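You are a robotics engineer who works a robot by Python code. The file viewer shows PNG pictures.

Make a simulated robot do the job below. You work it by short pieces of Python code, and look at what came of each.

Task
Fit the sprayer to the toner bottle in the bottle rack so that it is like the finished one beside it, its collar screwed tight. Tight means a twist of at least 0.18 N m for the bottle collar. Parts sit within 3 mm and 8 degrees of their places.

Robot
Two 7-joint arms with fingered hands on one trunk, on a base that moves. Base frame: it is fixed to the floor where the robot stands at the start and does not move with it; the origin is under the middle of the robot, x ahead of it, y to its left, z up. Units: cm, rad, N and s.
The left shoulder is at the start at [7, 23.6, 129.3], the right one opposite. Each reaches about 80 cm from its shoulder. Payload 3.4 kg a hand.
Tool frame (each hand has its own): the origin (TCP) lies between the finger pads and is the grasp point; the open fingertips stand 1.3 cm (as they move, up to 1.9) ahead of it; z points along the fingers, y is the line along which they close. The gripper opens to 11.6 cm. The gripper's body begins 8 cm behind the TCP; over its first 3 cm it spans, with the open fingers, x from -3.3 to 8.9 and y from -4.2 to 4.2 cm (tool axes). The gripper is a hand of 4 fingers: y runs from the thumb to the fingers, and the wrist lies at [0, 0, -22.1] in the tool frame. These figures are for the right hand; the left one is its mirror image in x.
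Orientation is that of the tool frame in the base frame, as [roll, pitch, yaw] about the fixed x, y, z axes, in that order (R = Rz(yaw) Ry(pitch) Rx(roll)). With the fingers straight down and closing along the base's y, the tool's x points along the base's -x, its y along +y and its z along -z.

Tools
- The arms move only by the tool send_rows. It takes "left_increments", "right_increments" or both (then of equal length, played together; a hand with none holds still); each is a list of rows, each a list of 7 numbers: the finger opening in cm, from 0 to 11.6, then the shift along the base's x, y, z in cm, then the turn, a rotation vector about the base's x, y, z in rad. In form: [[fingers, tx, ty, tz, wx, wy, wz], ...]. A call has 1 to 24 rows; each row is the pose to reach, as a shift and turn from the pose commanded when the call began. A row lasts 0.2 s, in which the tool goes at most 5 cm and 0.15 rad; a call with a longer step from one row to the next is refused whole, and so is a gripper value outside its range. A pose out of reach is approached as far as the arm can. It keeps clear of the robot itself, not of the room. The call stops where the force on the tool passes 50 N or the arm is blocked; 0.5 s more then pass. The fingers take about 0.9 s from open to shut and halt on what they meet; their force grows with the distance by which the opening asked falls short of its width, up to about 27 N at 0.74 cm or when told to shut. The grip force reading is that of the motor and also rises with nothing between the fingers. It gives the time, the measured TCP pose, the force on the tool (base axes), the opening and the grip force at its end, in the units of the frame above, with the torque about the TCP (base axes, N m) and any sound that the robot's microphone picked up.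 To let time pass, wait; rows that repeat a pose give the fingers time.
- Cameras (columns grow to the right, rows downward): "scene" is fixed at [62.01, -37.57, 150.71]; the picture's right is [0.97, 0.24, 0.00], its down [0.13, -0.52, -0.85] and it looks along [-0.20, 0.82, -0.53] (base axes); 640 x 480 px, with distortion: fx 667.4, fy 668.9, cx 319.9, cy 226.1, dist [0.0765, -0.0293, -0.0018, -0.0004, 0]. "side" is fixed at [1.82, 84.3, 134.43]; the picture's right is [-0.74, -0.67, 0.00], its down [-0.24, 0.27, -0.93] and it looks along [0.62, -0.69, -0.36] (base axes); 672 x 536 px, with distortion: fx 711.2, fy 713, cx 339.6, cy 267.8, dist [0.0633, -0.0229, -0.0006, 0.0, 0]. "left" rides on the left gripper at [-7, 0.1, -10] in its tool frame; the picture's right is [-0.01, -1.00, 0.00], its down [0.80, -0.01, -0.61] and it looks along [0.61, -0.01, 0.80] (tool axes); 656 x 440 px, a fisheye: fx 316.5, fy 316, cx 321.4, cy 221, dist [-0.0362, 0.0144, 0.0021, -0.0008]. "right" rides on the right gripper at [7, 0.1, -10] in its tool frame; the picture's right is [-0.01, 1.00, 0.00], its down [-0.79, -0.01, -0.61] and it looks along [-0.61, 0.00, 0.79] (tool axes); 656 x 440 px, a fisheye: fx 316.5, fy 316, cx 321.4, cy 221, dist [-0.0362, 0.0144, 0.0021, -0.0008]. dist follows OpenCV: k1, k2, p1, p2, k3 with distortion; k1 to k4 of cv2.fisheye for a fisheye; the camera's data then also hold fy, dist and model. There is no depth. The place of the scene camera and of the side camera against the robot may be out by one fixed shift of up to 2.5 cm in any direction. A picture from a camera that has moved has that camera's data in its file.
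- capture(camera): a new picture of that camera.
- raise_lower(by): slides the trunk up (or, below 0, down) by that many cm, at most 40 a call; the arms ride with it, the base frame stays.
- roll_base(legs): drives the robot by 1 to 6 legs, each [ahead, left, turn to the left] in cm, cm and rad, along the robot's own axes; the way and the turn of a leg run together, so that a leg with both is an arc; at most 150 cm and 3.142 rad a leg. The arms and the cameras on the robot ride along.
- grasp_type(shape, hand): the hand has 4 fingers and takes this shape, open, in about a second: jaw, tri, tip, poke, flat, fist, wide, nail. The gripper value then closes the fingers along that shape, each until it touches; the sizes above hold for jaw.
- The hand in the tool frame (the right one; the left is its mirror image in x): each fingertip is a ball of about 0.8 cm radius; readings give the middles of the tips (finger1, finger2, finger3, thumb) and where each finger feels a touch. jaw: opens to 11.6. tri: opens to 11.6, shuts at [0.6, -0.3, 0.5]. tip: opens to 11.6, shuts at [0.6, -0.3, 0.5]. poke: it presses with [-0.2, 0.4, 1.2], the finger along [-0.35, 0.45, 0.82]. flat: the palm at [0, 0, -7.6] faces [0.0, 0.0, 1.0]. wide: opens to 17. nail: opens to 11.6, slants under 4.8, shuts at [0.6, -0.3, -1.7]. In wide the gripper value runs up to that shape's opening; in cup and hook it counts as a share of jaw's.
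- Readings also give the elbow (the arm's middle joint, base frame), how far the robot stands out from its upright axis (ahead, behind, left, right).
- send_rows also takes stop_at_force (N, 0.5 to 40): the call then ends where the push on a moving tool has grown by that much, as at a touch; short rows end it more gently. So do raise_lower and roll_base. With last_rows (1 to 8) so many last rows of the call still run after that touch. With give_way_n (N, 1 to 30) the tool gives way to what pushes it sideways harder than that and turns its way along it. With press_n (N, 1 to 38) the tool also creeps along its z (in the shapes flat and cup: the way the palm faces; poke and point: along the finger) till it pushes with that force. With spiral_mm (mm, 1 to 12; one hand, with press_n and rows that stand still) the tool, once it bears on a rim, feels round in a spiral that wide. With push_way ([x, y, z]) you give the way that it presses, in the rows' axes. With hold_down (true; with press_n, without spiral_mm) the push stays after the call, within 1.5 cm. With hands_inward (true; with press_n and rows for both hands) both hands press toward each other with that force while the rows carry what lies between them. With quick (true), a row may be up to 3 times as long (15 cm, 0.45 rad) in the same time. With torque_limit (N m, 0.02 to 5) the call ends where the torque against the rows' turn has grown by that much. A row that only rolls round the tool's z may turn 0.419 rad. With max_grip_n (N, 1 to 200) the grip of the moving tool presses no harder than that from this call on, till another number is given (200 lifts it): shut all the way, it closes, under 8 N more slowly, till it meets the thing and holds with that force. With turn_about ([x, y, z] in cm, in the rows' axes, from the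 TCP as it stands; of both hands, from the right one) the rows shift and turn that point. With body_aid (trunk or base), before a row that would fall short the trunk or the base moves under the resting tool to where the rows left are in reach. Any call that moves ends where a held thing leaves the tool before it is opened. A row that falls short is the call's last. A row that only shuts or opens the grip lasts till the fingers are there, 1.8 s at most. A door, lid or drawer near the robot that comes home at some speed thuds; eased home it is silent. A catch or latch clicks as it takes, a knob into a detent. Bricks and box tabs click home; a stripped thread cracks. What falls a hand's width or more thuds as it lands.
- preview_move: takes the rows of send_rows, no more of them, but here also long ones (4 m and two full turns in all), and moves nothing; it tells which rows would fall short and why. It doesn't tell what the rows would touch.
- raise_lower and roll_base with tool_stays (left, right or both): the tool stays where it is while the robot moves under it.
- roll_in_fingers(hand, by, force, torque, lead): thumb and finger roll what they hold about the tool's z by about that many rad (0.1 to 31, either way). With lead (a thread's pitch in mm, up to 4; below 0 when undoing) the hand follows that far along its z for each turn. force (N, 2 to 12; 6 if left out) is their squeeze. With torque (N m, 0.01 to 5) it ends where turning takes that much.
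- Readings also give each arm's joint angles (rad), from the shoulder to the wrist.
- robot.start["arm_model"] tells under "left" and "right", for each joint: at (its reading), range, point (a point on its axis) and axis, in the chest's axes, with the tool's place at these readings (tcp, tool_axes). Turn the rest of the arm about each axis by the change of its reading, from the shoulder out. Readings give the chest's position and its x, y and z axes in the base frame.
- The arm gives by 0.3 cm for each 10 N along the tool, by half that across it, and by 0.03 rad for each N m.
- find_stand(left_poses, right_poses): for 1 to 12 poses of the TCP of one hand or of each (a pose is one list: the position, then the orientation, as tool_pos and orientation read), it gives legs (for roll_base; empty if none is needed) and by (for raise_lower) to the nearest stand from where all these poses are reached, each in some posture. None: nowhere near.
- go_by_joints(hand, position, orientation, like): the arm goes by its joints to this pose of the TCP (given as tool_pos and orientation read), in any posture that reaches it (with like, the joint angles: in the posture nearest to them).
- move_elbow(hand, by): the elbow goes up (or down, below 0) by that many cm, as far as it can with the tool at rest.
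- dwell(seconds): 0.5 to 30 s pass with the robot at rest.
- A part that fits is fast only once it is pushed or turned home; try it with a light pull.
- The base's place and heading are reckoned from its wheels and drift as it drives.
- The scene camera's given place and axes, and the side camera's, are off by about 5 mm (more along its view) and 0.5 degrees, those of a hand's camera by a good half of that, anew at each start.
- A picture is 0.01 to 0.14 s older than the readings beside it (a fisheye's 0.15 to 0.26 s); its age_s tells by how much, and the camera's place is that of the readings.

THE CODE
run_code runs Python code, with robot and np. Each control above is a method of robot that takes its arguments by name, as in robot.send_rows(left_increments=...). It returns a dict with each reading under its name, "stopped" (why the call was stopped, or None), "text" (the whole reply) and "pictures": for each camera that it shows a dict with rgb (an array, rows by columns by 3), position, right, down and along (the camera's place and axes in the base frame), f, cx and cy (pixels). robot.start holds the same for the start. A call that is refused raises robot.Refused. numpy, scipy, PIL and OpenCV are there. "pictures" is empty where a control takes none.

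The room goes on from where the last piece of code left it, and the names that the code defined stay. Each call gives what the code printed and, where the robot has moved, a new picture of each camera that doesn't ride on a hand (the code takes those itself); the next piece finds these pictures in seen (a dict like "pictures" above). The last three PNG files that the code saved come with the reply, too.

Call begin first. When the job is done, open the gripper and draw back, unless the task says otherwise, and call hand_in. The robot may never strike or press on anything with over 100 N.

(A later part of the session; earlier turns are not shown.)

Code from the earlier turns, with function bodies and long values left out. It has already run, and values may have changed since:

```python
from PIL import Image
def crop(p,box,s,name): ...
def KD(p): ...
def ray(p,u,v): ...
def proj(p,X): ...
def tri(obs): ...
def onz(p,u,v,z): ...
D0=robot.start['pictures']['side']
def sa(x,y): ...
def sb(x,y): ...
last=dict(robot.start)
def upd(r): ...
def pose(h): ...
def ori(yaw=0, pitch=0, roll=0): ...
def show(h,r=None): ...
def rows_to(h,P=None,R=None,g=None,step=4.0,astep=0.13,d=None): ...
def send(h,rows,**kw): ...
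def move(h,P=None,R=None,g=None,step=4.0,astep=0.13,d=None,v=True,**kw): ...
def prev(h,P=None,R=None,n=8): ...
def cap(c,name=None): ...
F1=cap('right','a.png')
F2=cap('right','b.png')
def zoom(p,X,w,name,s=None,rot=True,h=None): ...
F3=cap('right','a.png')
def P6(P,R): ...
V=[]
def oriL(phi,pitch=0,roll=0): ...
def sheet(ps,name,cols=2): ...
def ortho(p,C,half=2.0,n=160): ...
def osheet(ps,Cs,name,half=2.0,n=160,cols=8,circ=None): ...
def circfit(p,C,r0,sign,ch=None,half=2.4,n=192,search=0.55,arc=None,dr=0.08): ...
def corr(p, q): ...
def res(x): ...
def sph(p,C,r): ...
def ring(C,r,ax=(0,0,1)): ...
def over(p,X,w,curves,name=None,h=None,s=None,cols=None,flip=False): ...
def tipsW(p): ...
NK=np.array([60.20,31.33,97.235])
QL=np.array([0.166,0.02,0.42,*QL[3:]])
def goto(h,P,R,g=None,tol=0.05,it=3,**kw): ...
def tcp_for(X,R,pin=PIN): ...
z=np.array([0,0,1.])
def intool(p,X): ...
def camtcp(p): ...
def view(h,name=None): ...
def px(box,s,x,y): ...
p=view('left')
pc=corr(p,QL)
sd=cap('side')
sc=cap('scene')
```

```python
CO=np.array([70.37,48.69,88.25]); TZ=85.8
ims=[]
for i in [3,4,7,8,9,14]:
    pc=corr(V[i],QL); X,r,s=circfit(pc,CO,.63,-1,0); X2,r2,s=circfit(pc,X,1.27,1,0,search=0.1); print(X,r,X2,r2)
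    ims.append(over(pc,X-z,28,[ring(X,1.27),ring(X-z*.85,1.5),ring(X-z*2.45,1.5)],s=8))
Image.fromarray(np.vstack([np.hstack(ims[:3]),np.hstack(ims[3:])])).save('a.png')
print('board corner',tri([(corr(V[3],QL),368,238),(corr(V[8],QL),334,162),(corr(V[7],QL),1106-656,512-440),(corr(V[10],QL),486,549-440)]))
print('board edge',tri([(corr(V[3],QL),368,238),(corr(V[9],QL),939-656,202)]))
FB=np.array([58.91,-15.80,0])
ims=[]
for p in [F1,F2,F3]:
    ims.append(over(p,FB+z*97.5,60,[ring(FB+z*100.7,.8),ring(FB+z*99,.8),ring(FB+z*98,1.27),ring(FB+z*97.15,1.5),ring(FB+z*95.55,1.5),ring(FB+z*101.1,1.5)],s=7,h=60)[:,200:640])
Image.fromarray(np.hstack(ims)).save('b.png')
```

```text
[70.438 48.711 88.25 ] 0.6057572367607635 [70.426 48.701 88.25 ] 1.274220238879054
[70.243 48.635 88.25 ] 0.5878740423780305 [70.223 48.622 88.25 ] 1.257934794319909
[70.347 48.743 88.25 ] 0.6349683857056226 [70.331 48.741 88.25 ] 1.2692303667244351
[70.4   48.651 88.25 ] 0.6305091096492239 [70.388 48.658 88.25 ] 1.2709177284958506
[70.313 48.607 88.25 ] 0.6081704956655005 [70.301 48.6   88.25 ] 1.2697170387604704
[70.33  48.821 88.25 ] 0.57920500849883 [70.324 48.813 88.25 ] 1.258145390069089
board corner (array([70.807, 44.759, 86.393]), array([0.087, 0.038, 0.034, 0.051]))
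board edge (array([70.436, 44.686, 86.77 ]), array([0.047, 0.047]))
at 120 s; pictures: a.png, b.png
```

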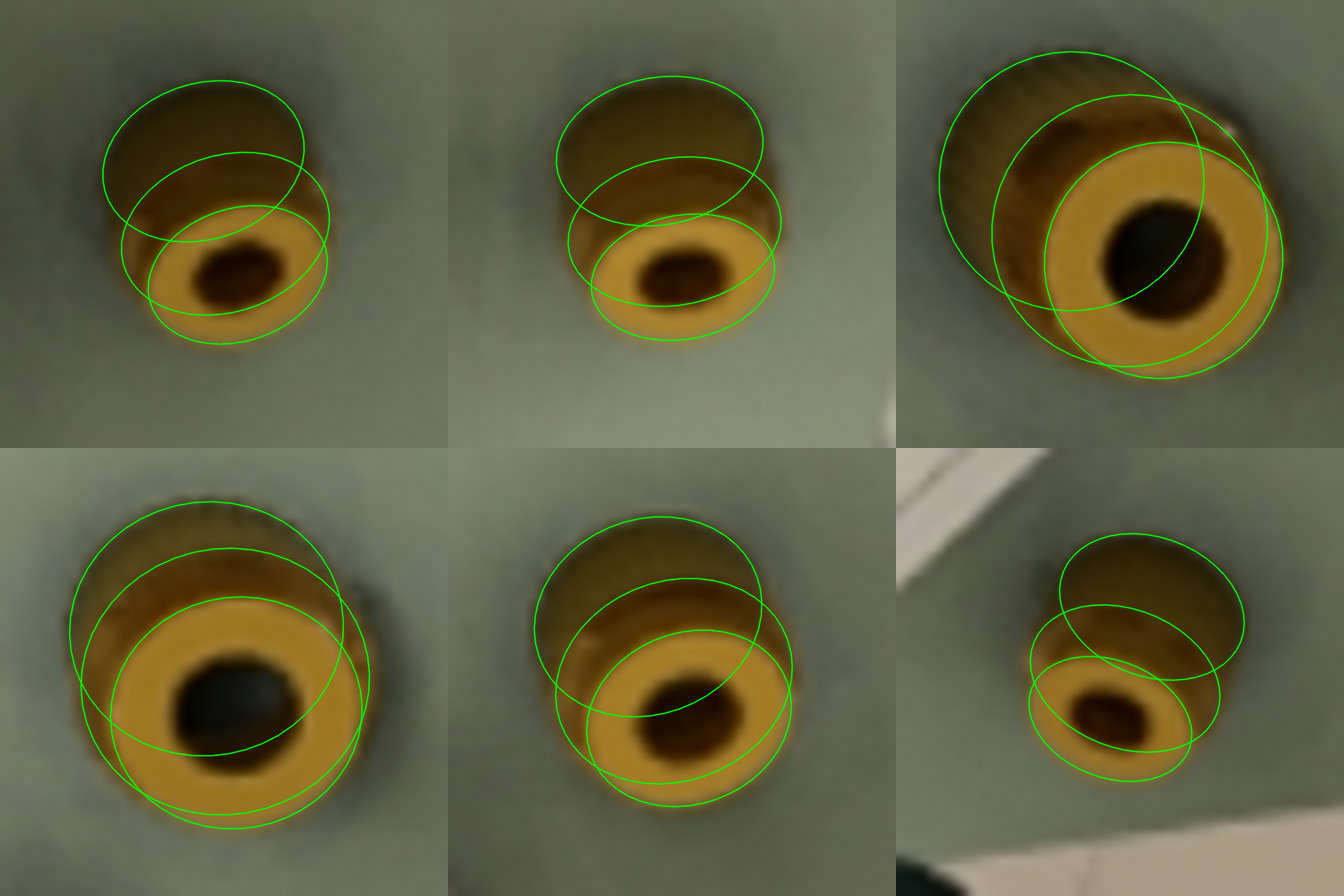

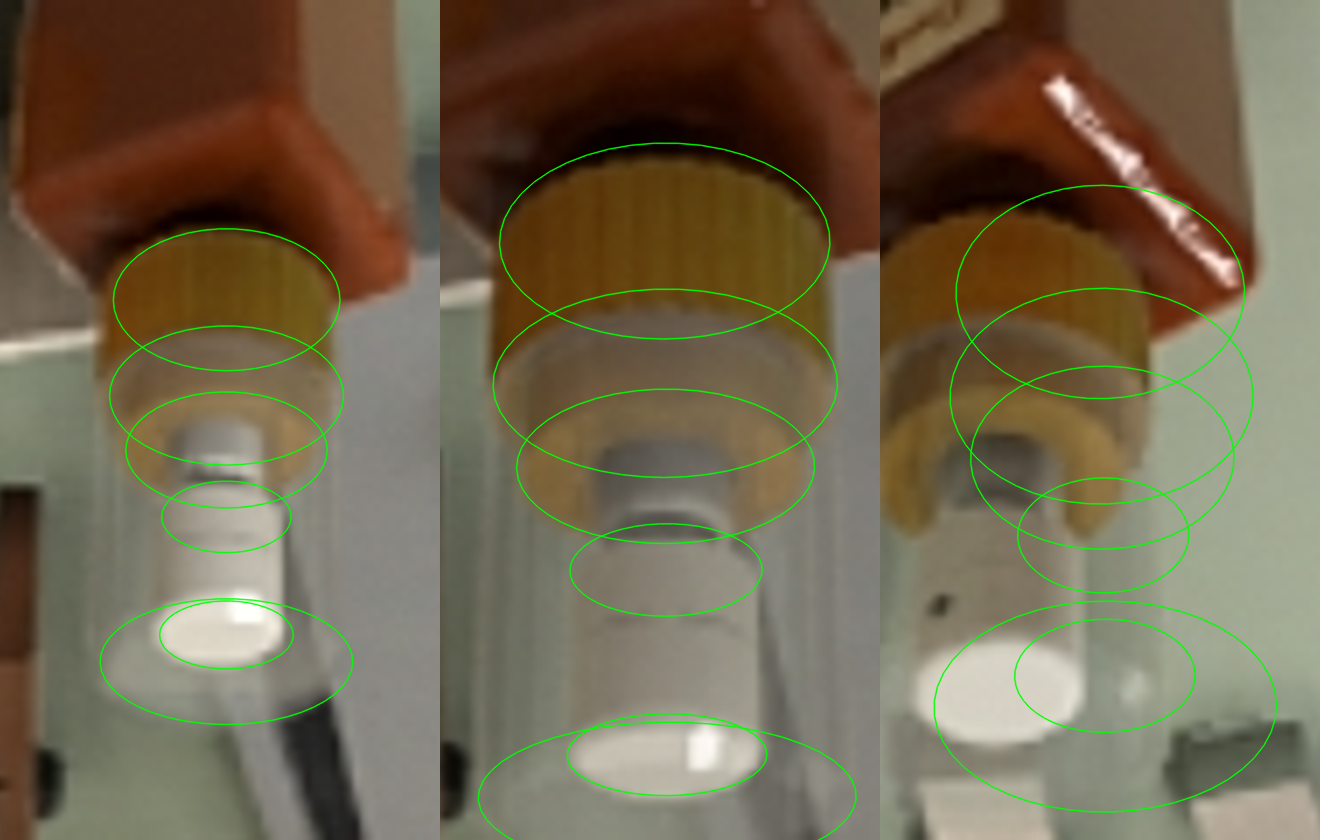

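```python
Rc=oriL(115)
move('left',[64,40,106],oriL(140),g=3.0)
move('left',[70.45,48.8,99],Rc)
move('left',[70.5,48.83,92],Rc,step=1.5)
p=view('left','b.png'); pc=corr(p,QL); X,r,s=circfit(pc,CO,1.27,1,0); print(X,r,intool(p,X),p['tcp'][0])
over(pc,X,90,[ring(X,1.27),ring(X-z*.85,1.53),ring(X-z*2.45,1.53)]+[sph(pc,t,.8) for t in tipsW(p)],'a.png',s=5)
print(last['left_joint angles'])
```

```text
left pos [63.97, 40.07, 106.14] ori [3.136, -0.005, -0.692] F [0.2, 0.1, -0.2] T [-0.02, 0.02, -0.02] open 2.96 gf 0.1 stop None
left pos [70.34, 49.04, 98.55] ori [-3.135, 0.002, -1.138] F [0.1, 0.2, 0.0] T [-0.03, -0.02, 0.0] open 2.98 gf 0.1 stop None
left pos [70.46, 48.76, 92.25] ori [-3.141, 0.001, -1.137] F [-0.1, 0.4, 0.2] T [0.02, -0.01, 0.01] open 2.98 gf 0.1 stop None
[72.558 49.122 88.25 ] 0.11158326505106836 [ 0.584 -2.177  4.022] [70.339 48.736 92.272]
[0.908, 1.068, -1.134, 1.475, -1.862, 1.384, 0.792]
at 126 s; pictures: scene, side, b.png, a.png
```

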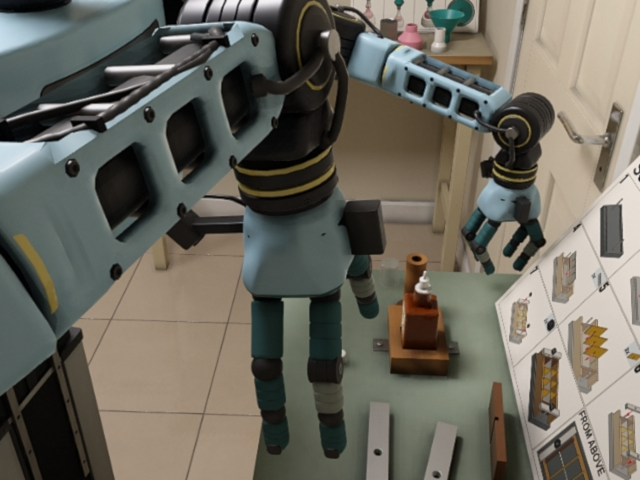

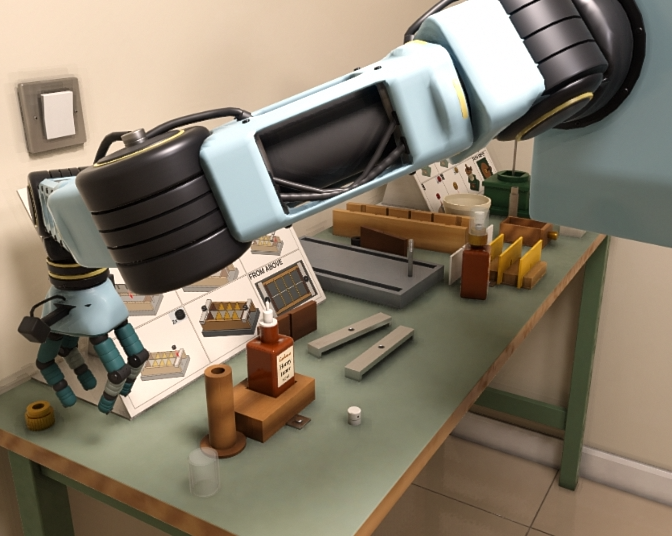

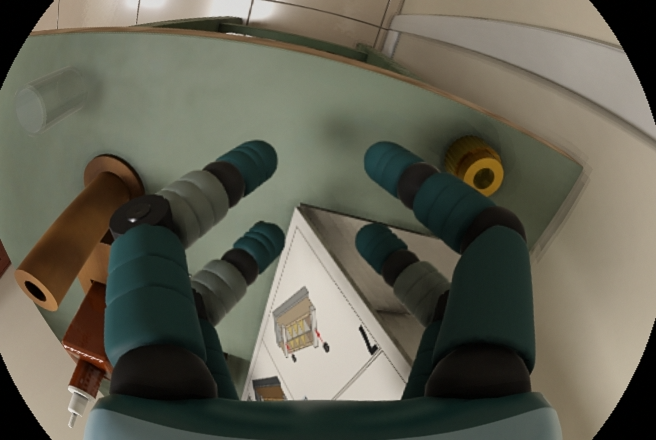

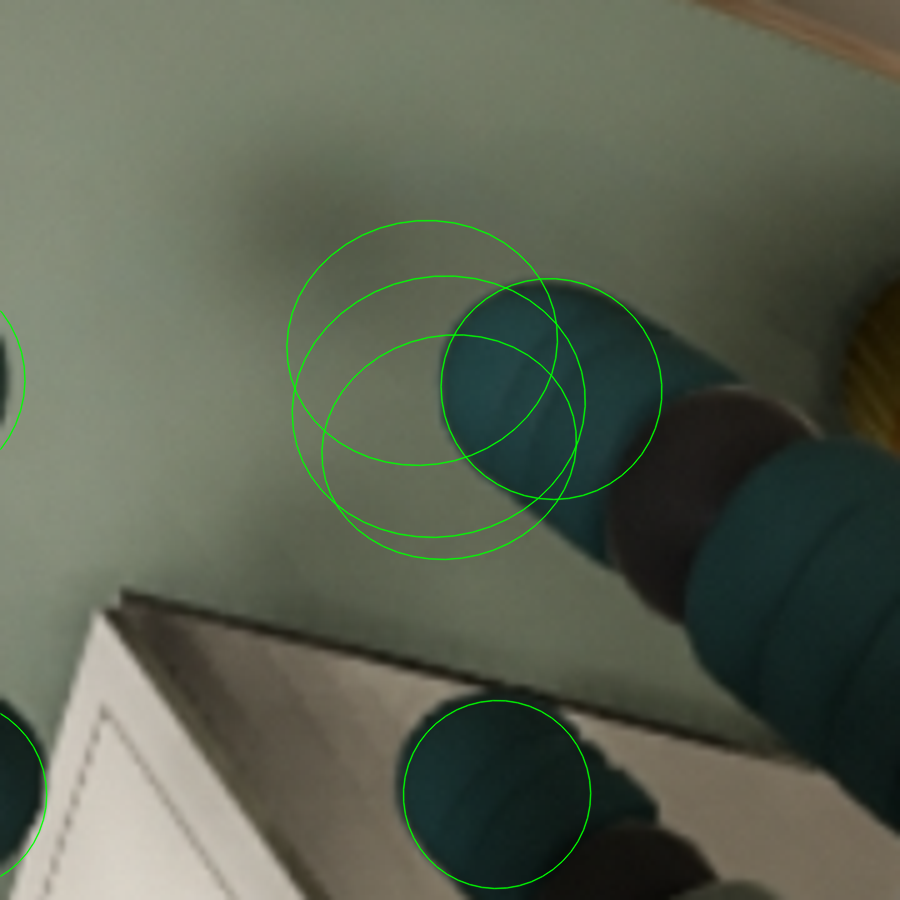

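```python
X0=onz(pc,484,177,88.25); X,r,s=circfit(pc,X0,.63,-1,0); print(X0,X,r,s); 
X2,r2,s=circfit(pc,X,1.27,1,0,search=.1); print(X2,r2)
print('side',onz(seen['side'],38,406,88.49),'before',onz(D0,101,419,88.49))
for n,uv in [('table far corner',(582,168)),('edge',(400,75)),('edge',(500,122)),('backedge',(540,248)),('sheet',(302,204)),('sheet2',(450,240))]: print(n,onz(pc,*uv,85.8))
a=sd['rgb'].astype(int); b=seen['side']['rgb'].astype(int)
Image.fromarray(np.vstack([np.hstack([sd['rgb'][300:536,0:420],seen['side']['rgb'][300:536,0:420]])])).resize((1680,472)).save('a.png')
print(last['text'])
move('left',d=[0,0,6],step=2)
p=view('left','b.png')
```

```text
[78.482 52.061 88.25 ] [78.509 51.998 88.25 ] 0.646897048004849 0.9585917373780197
[78.509 52.029 88.25 ] 1.2527256353089955
side [76.889 53.713 88.49 ] before [68.913 50.34  88.49 ]
table far corner [88.044 56.709 85.8  ]
edge [72.232 54.115 85.8  ]
edge [79.003 55.071 85.8  ]
backedge [90.613 49.264 85.8  ]
sheet [70.979 44.619 85.8  ]
sheet2 [81.647 46.327 85.8  ]
clock: 126.1
left_tool_pos: [70.46, 48.76, 92.26]
left_orientation: [-3.141, 0.001, -1.137]
left_wrist_force: [-0.5, -0.2, 0.4]
left_mean force: [0.19, -0.01, 0.13]
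left_wrist_torque: [0.0, 0.0, -0.03]
left_opening: 2.98
left_finger_force: 0.0
left_shape: jaw
left_fingertips: [[-1.89, 2.29, 0.5], [1.89, 2.33, 0.35], [1.91, -2.28, 0.42], [-1.88, -2.28, 0.49]]
left_joint angles: [0.908, 1.068, -1.134, 1.475, -1.862, 1.384, 0.792]
left_elbow: [41.46, 56.56, 120.86]
right_tool_pos: [55.95, -5.37, 117.85]
right_orientation: [-3.136, 0.177, -3.132]
right_wrist_force: [-0.4, -0.8, 0.6]
right_mean force: [-0.05, 0.03, 0.11]
right_wrist_torque: [0.0, 0.01, 0.02]
right_opening: 11.58
right_finger_force: 0.0
right_shape: jaw
right_fingertips: [[1.94, 6.59, 0.53], [-1.89, 6.63, 0.46], [-1.9, -6.59, 0.51], [1.87, -6.65, 0.54]]
right_joint angles: [2.03, 1.005, -1.611, 2.402, 1.819, -1.597, -0.178]
right_elbow: [44.51, -34.98, 136.75]
trunk travel left (down, up): [-80.1, 13.9]
robot x, y, heading: [21.6, 10.01, 0.002]
stands out: [55.5, 26.3, 53.1, 51.3]
chest position: [22.12, 10.28, 129.42]
chest axes: [[1.0, 0.0054, -0.0023], [-0.0054, 1.0, -0.0005], [0.0023, 0.0005, 1.0]]
left pos [70.55, 48.95, 98.47] ori [-3.139, 0.001, -1.139] F [-0.2, 0.4, 0.0] T [0.02, -0.01, 0.03] open 2.98 gf 0.0 stop None
at 128 s; pictures: scene, side, a.png, b.png
```

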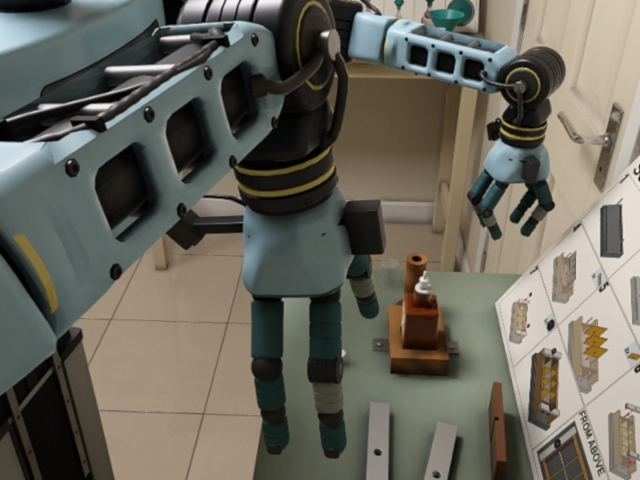

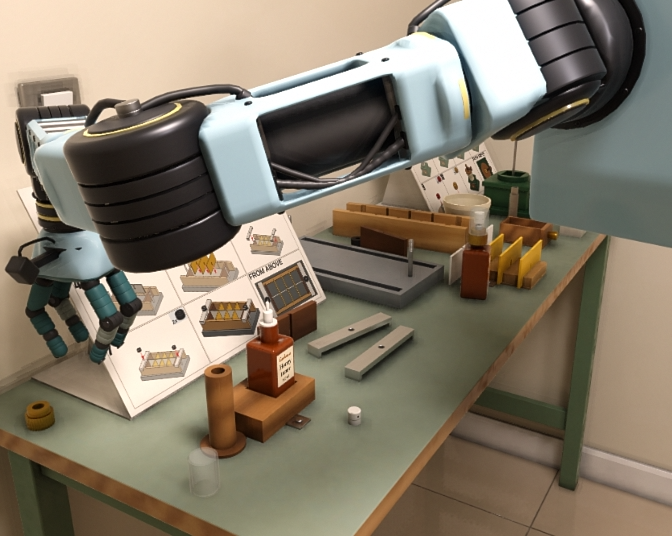

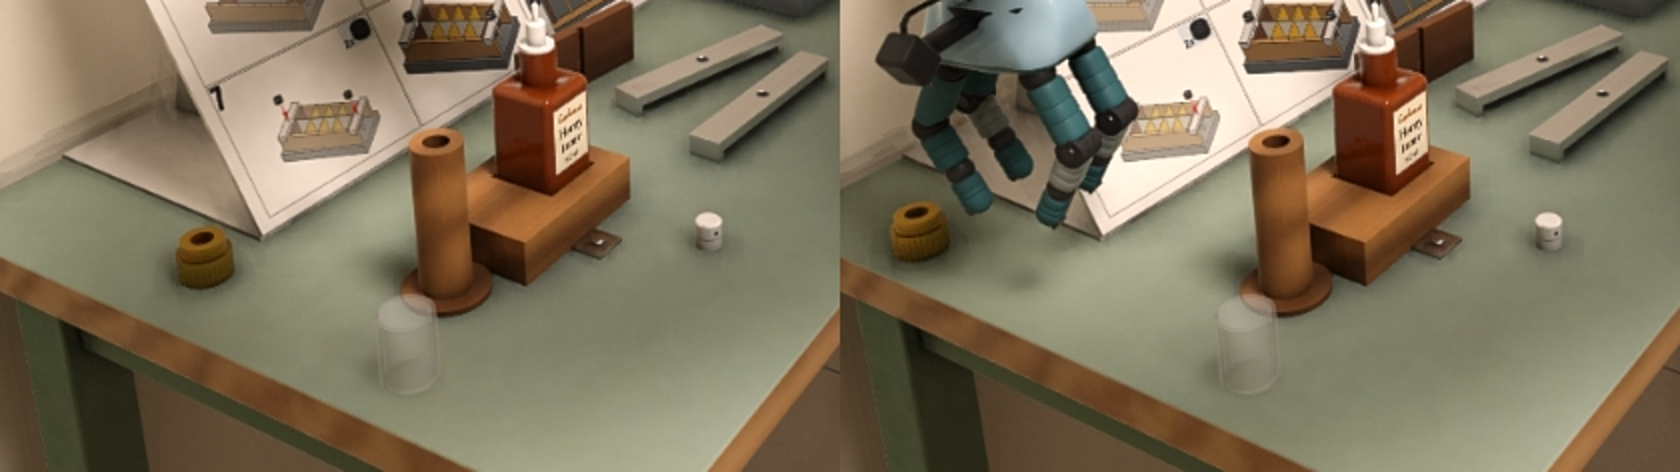

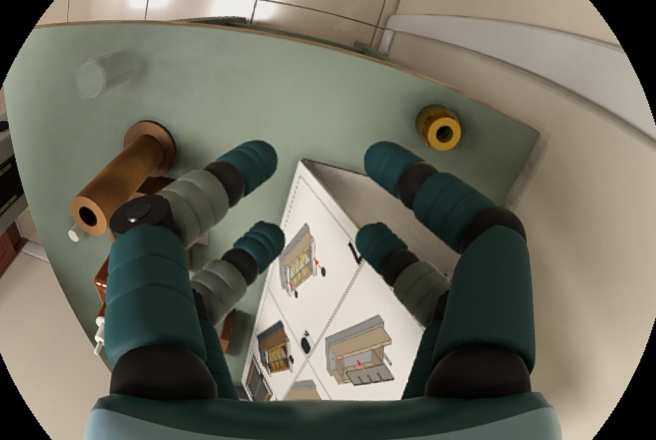

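```python
pc=corr(p,QL); X,r,s=circfit(pc,[78.5,52.0,88.25],.63,-1,0); print(X,r)
CO=np.array([78.5,52.02,88.25])
print('board top',tri([(corr(V[1],QL),656,121),(corr(V[1],QL),656,121)][:1]+[(D0,17,188)]))
Rc=oriL(190)
move('left',[68,52.5,100],oriL(130))
move('left',[68,52.5,100],Rc)
print(prev('left',[78.6,52.15,87.2],Rc))
```

```text
[78.451 52.022 88.25 ] 0.640461698343239
board top (array([ 77.423,  48.57 , 110.958]), array([4.093, 4.093]))
left pos [68.09, 52.18, 99.98] ori [3.134, 0.003, -0.871] F [-0.1, 0.1, 0.4] T [0.0, 0.01, 0.01] open 2.98 gf 0.0 stop None
left pos [67.93, 52.67, 99.76] ori [-3.138, -0.001, 0.176] F [0.7, -0.1, -0.4] T [-0.02, -0.01, -0.01] open 2.98 gf 0.1 stop None
every row is in reach
left fingertips at the last pose, as now bent (base frame): [[77.1, 49.5, 86.8], [80.8, 50.1, 86.9], [80.0, 54.7, 86.9], [76.3, 54.0, 86.8]]
at 131 s; pictures: scene, side
```

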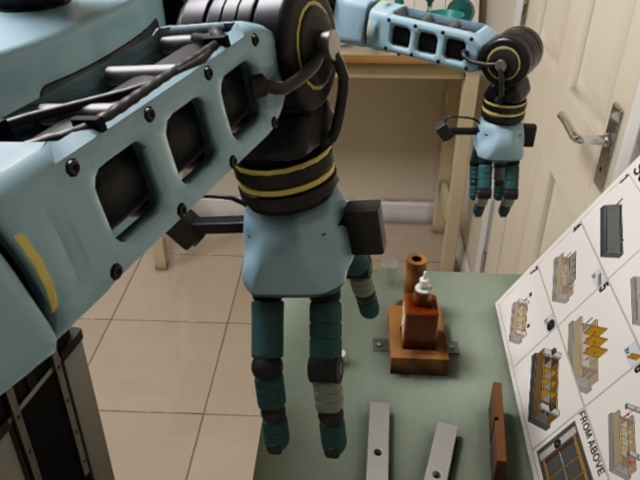

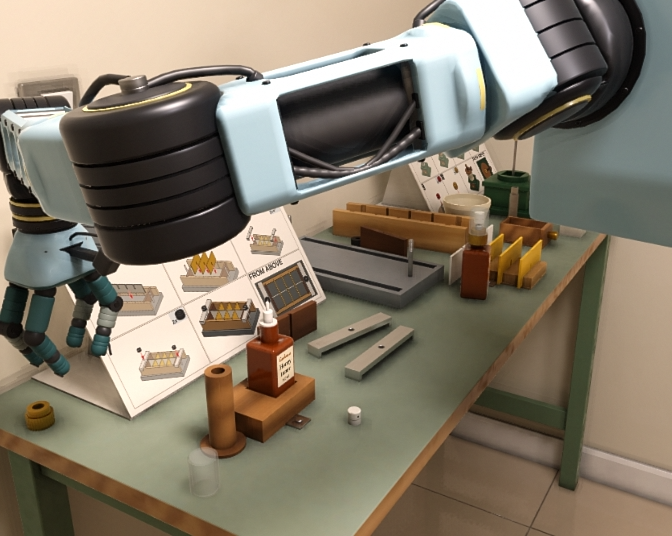

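```python
def ontoolx(p,u,v,x):
    pc=corr(p,QL); o,d=ray(pc,u,v); o=intool(p,o); d=p['tcp'][1].inv().apply(d); return o+d*(x-o[0])/d[0]
for uv in [(140,213),(110,222),(496,230),(526,240),(160,385),(110,385),(480,385),(533,385)]: print(uv,ontoolx(p,*uv,-1.9))
p=view('left','a.png'); pc=corr(p,QL)
# board edge: corner and a high point, as the meet of planes through two views
def plane(pc,a,b):
    o,d1=ray(pc,*a); _,d2=ray(pc,*b); n=np.cross(d1,d2); return o,n/np.linalg.norm(n)
o1,n1=plane(corr(V[3],QL),(368,238),(382,395)); o2,n2=plane(corr(V[10],QL),(486,549-440),(640,590-440))
dd=np.cross(n1,n2); dd/=dd[2]; print('edge dir',dd)
B0=np.array([70.8,44.75,86.4])
for h in [5,10,15,20,25]: print(B0+dd*h)
```

```text
(140, 213) [-1.9    5.538 -2.721]
(110, 222) [-1.9    6.492 -3.185]
(496, 230) [-1.9   -4.897 -3.427]
(526, 240) [-1.9   -5.773 -3.891]
(160, 385) [-1.9    2.846 -7.801]
(110, 385) [-1.9    3.892 -8.046]
(480, 385) [-1.9   -2.717 -7.783]
(533, 385) [-1.9   -3.852 -8.04 ]
edge dir [1.307 0.214 1.   ]
[77.336 45.82  91.4  ]
[83.871 46.889 96.4  ]
[ 90.407  47.959 101.4  ]
[ 96.943  49.029 106.4  ]
[103.478  50.098 111.4  ]
at 132 s; pictures: scene, side, a.png
```

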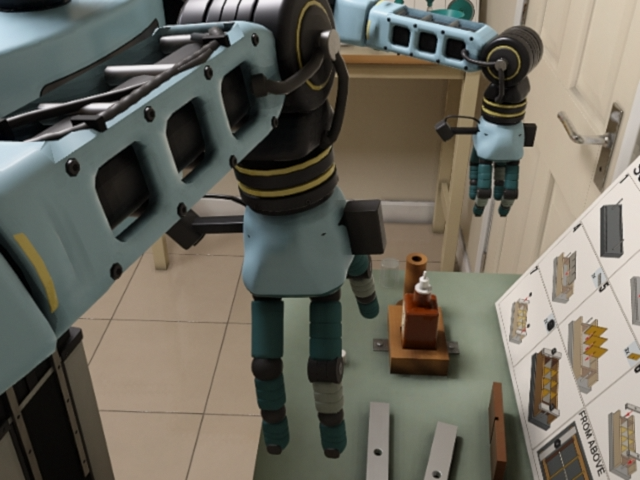

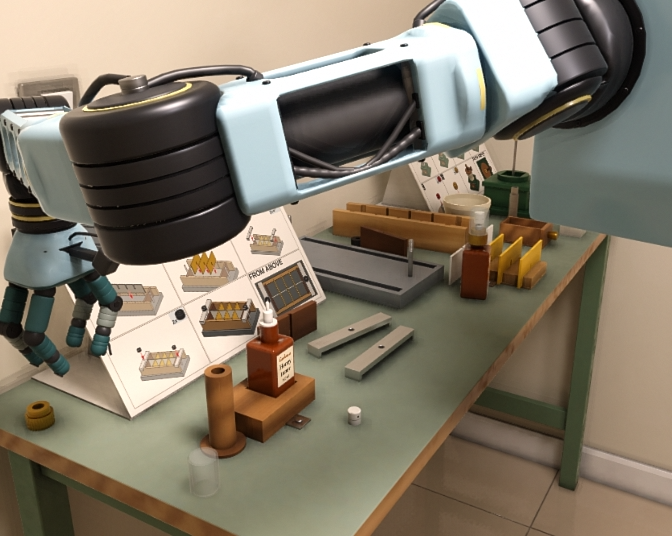

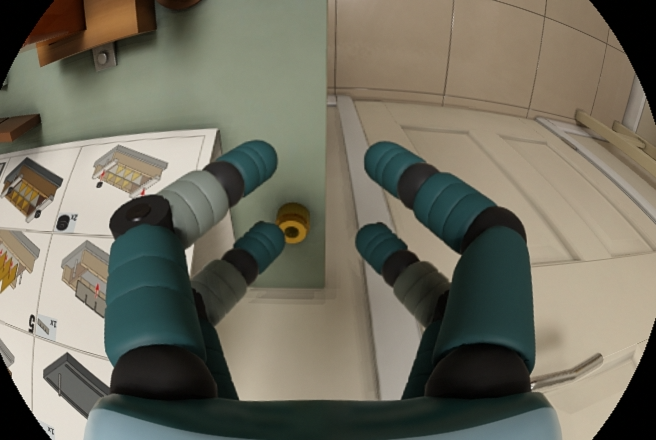

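```python
move('left',[70,54.0,97],Rc,step=2)
move('left',[78.3,53.9,96],Rc,step=1.5,stop_at_force=5)
p=view('left','b.png')
move('left',[78.3,53.9,90.7],Rc,step=1.0,stop_at_force=4)
p=view('left','a.png'); pc=corr(p,QL); print(p['tcp'][0],last['left_joint angles'],last['chest position'])
```

```text
left pos [69.88, 53.88, 97.2] ori [-3.14, -0.001, 0.174] F [-1.0, 0.4, 0.2] T [0.0, 0.02, -0.01] open 2.98 gf 0.1 stop None
left pos [78.28, 54.13, 95.9] ori [-3.14, -0.001, 0.176] F [-0.4, -0.3, 0.5] T [0.01, -0.02, 0.02] open 2.98 gf 0.0 stop None
left pos [78.36, 53.59, 90.54] ori [-3.14, -0.001, 0.174] F [-0.4, -0.7, -0.8] T [-0.02, -0.02, -0.04] open 2.98 gf 0.0 stop None
[78.245 53.692 90.657] [1.063, 0.724, -1.11, 0.759, -1.909, 1.37, 1.721] [22.13, 10.2, 129.54]
at 140 s; pictures: scene, side, b.png, a.png
```

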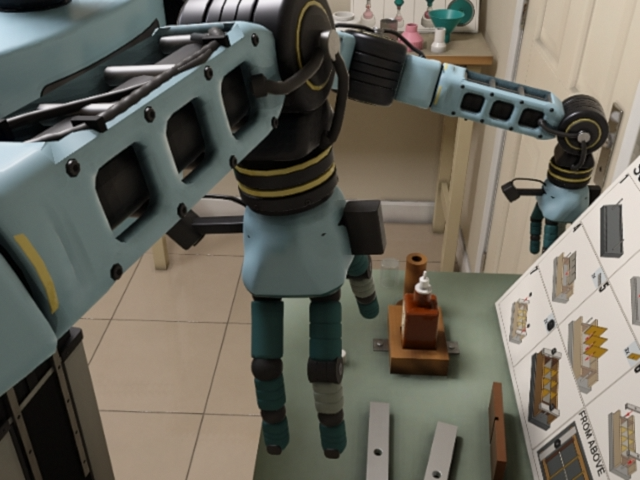

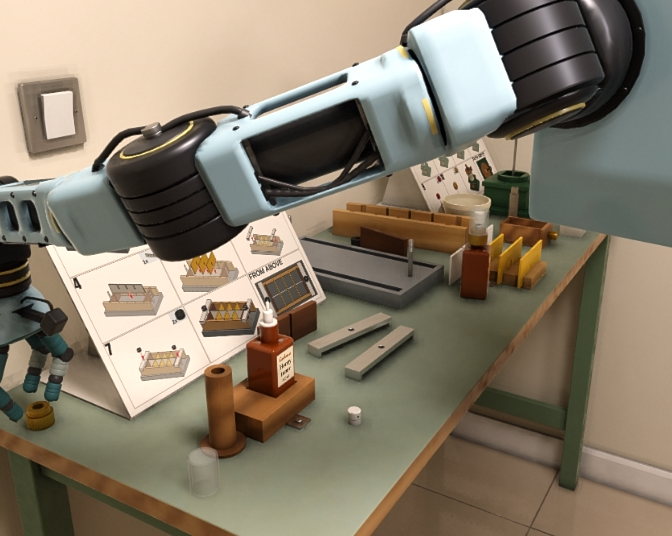

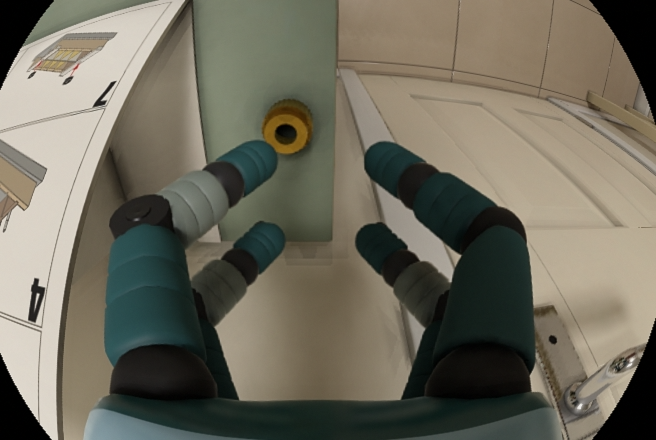

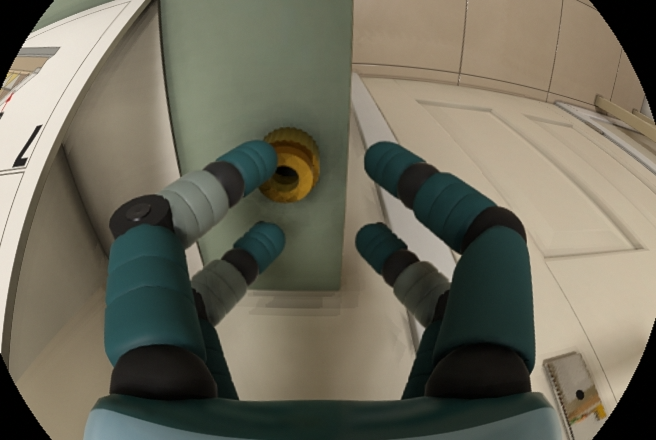

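```python
pc=corr(V[-2],QL); X,r,s=circfit(pc,CO,.63,-1,0); print(X,r)
d=np.r_[(X-p['tcp'][0])[:2],-0.5]; print(d)
move('left',d=d,step=0.5,stop_at_force=4)
p=view('left','b.png'); pc=corr(p,QL); X,r,s=circfit(pc,CO,.63,-1,0); X2,r2,s=circfit(pc,X,1.27,1,0,search=.1,arc=(-80,100)); print(X,r,X2,r2,intool(p,X),p['tcp'][0])
over(pc,X,80,[ring(X,1.27),ring(X-z*.85,1.53),ring(X-z*2.45,1.53)]+[sph(pc,t,.8) for t in tipsW(p)],'a.png',s=5)
```

```text
[78.583 51.968 88.25 ] 0.6428080624157542
[ 0.338 -1.724 -0.5  ]
left pos [78.63, 51.88, 90.19] ori [-3.14, -0.001, 0.176] F [-0.2, 0.7, -0.9] T [-0.01, 0.01, 0.02] open 2.98 gf 0.1 stop None
[78.531 52.001 88.25 ] 0.6581895052858897 [78.535 52.006 88.25 ] 1.2653428783144054 [-0.01  -0.186  1.979] [78.569 51.817 90.228]
at 142 s; pictures: scene, side, b.png, a.png
```

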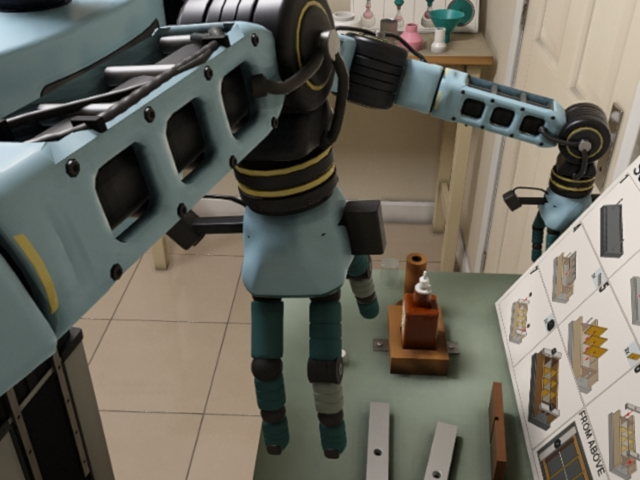

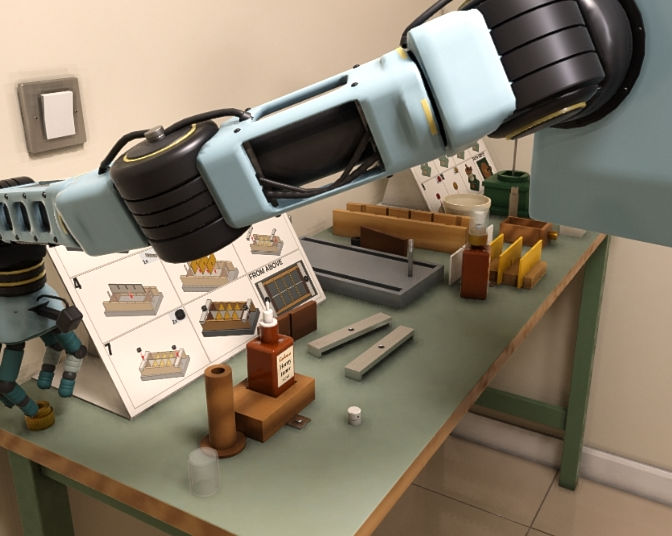

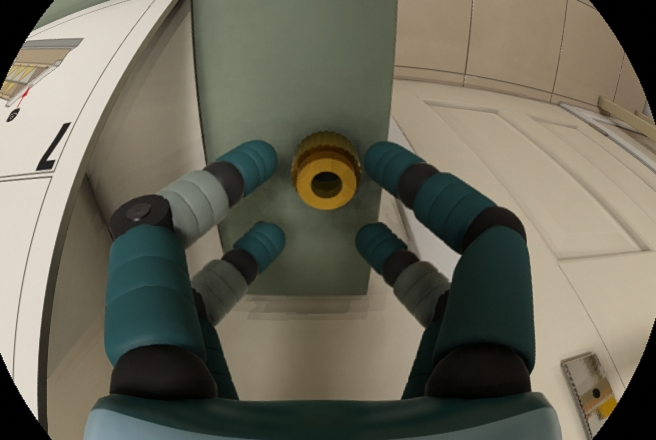

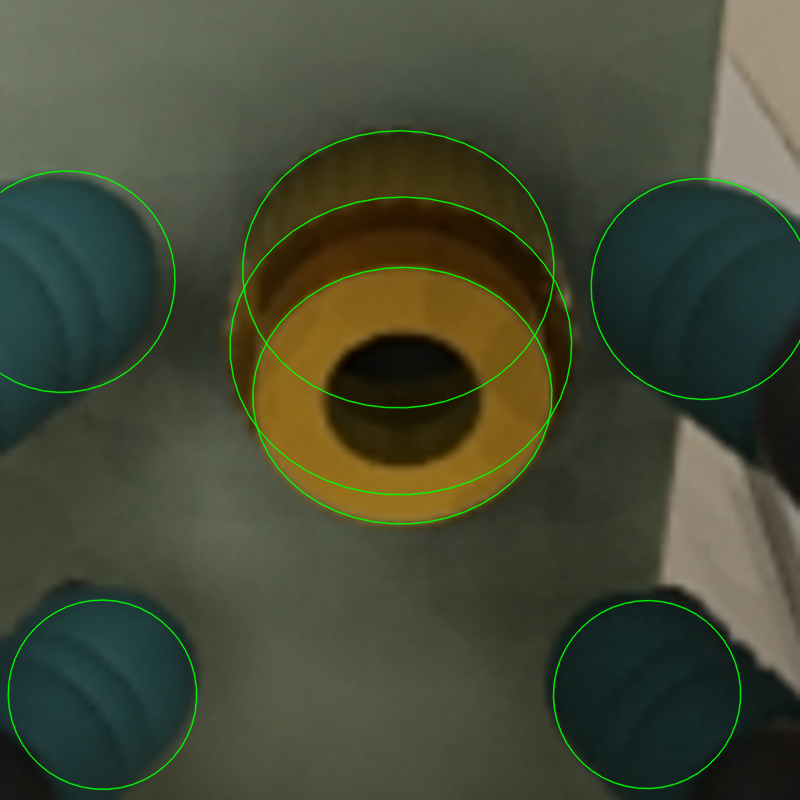

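```python
move('left',d=pose('left')[1].apply([0,-0.22,0.3]))
move('left',d=[0,0,-2.62],step=0.3,stop_at_force=3)
p=view('left'); pc=corr(p,QL); X,r,s=circfit(pc,CO,.65,-1,0); X2,r2,s=circfit(pc,X,1.27,1,0,search=.1,arc=(-80,100)); print(X,r,X2,r2,intool(p,X),p['tcp'][0])
over(pc,X,90,[ring(X,1.27),ring(X-z*.85,1.53),ring(X-z*2.45,1.53)]+[sph(pc,t,.8) for t in tipsW(p)],'a.png',s=5)
sd=cap('side'); crop(sd,(0,350,100,440),9,'b.png')
```

```text
left pos [78.7, 52.21, 89.74] ori [-3.14, -0.001, 0.176] F [-0.7, -0.1, -1.1] T [-0.02, -0.01, 0.0] open 2.98 gf 0.1 stop None
left pos [78.59, 52.15, 87.35] ori [-3.14, -0.001, 0.176] F [0.3, -0.2, 0.2] T [0.0, 0.04, 0.04] open 2.98 gf 0.0 stop stopped in row 9 (left hand): the force on the tool changed by as much as was asked; the commanded pose now lies on the row's line, as far along as the tool got
[78.544 52.031 88.25 ] 0.6686615341515478 [78.526 52.028 88.25 ] 1.3092930902758955 [ 0.055  0.088 -0.761] [78.475 52.108 87.49 ]
at 146 s; pictures: scene, side, a.png, b.png
```

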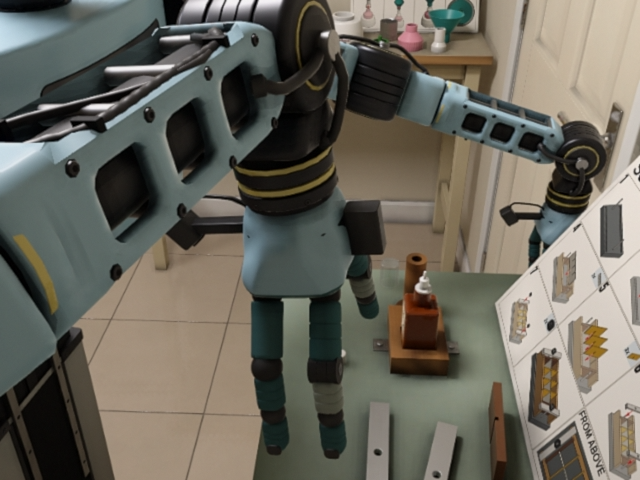

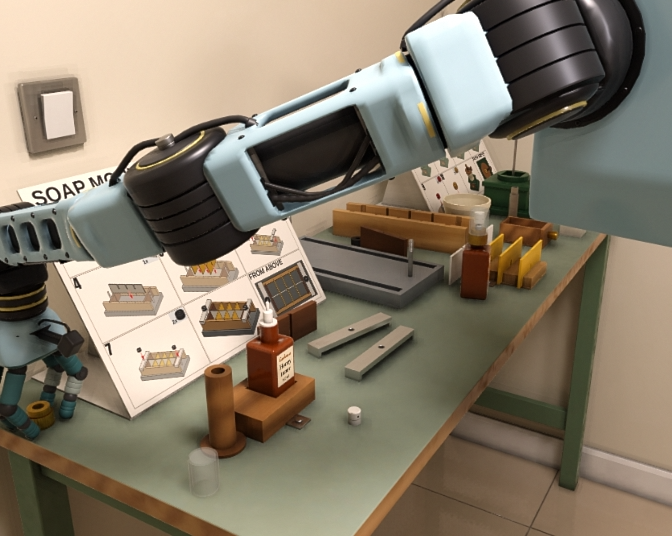

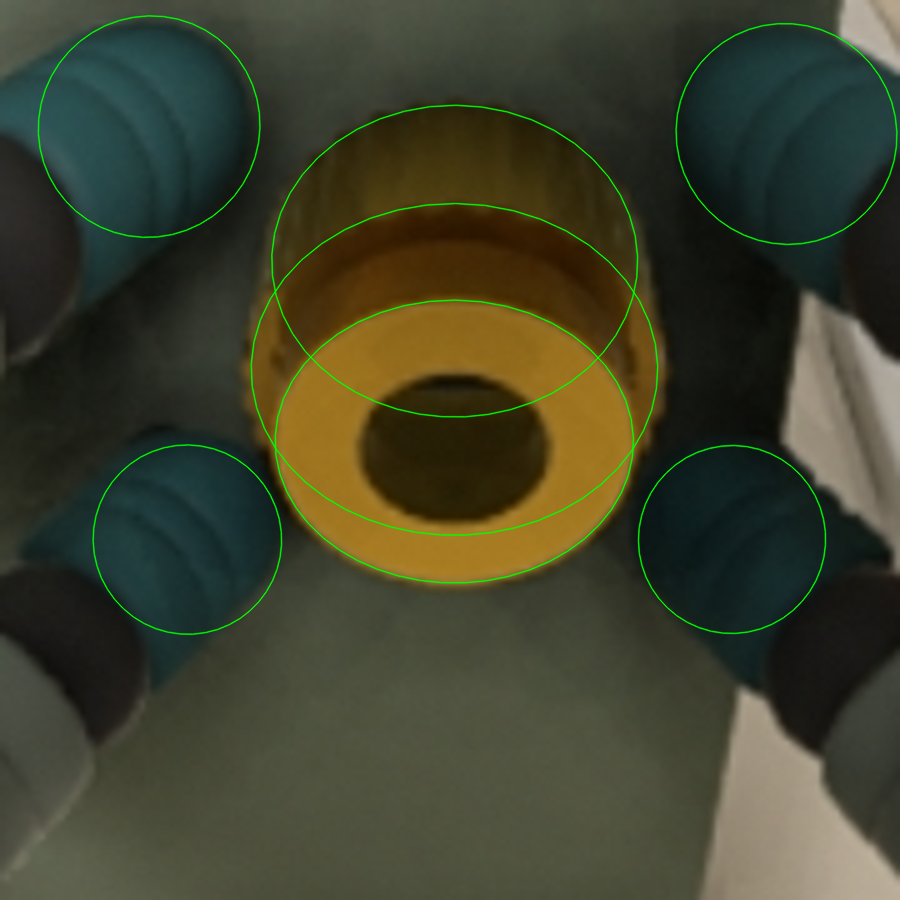

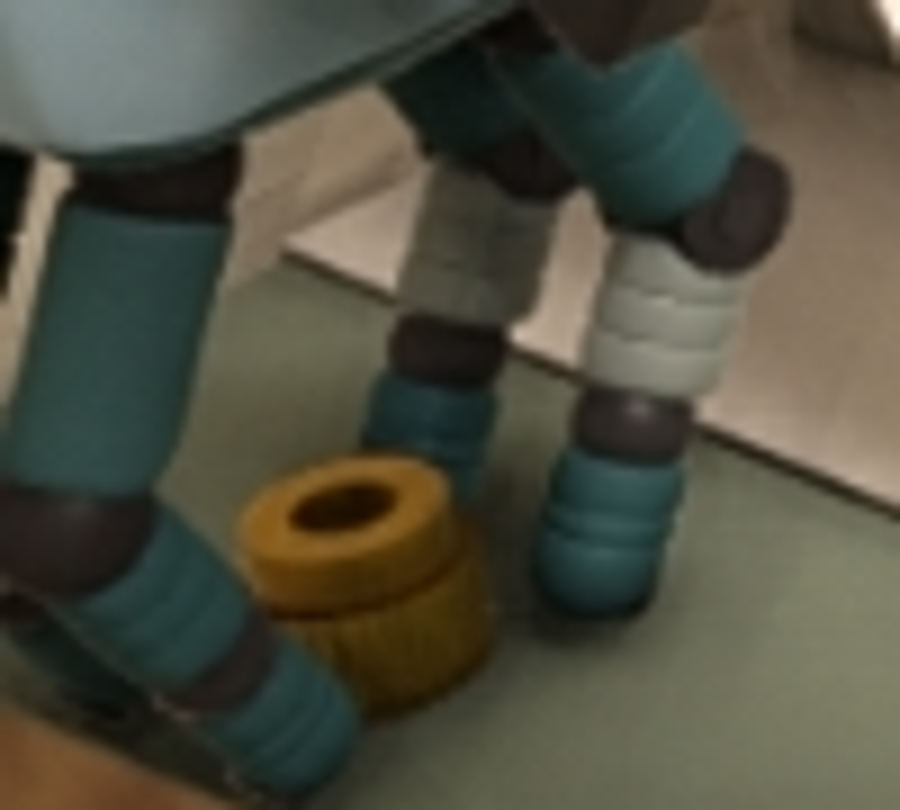

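```python
move('left',d=[0,0,0.15])
r=send('left',[[2.0,0,0,0,0,0,0]]*2,max_grip_n=12)
r=send('left',[[0,0,0,0,0,0,0]]*3,max_grip_n=12); print(last['left_fingertips'],last['left_touch'],last['left_mean force'],last['left_finger_force'],last['left_opening'])
p=view('left'); pc=corr(p,QL); X,r,s=circfit(pc,CO,.65,-1,0); X2,r2,s=circfit(pc,X,1.29,1,0,search=.1,arc=(-80,100)); print(X,r,X2,r2,intool(p,X),p['tcp'][0])
over(pc,X,90,[ring(X,1.29),ring(X-z*.85,1.56),ring(X-z*2.45,1.56)],'a.png',s=5)
sd=cap('side'); crop(sd,(0,350,100,440),9,'b.png')
```

```text
left pos [78.69, 52.12, 87.48] ori [-3.14, -0.001, 0.176] F [0.4, 0.2, 0.0] T [0.02, 0.01, 0.0] open 2.97 gf 0.0 stop None
[[-1.87, 0.87, 0.27], [1.88, 0.66, 0.32], [1.94, -0.89, 0.24], [-1.91, -0.4, 0.19]] [[-1.5, 0.63, 0.24], [1.48, 0.37, 0.44], [1.39, -0.53, 0.3], [-1.61, -0.22, 0.36]] [0.03, -0.06, 0.2] 8.2 0.4
[78.623 52.037 88.25 ] 0.6697531165273809 [78.626 52.044 88.25 ] 1.2926835948151618 [ 0.191  0.078 -0.796] [78.423 52.083 87.454]
at 150 s; pictures: scene, side, a.png, b.png
```

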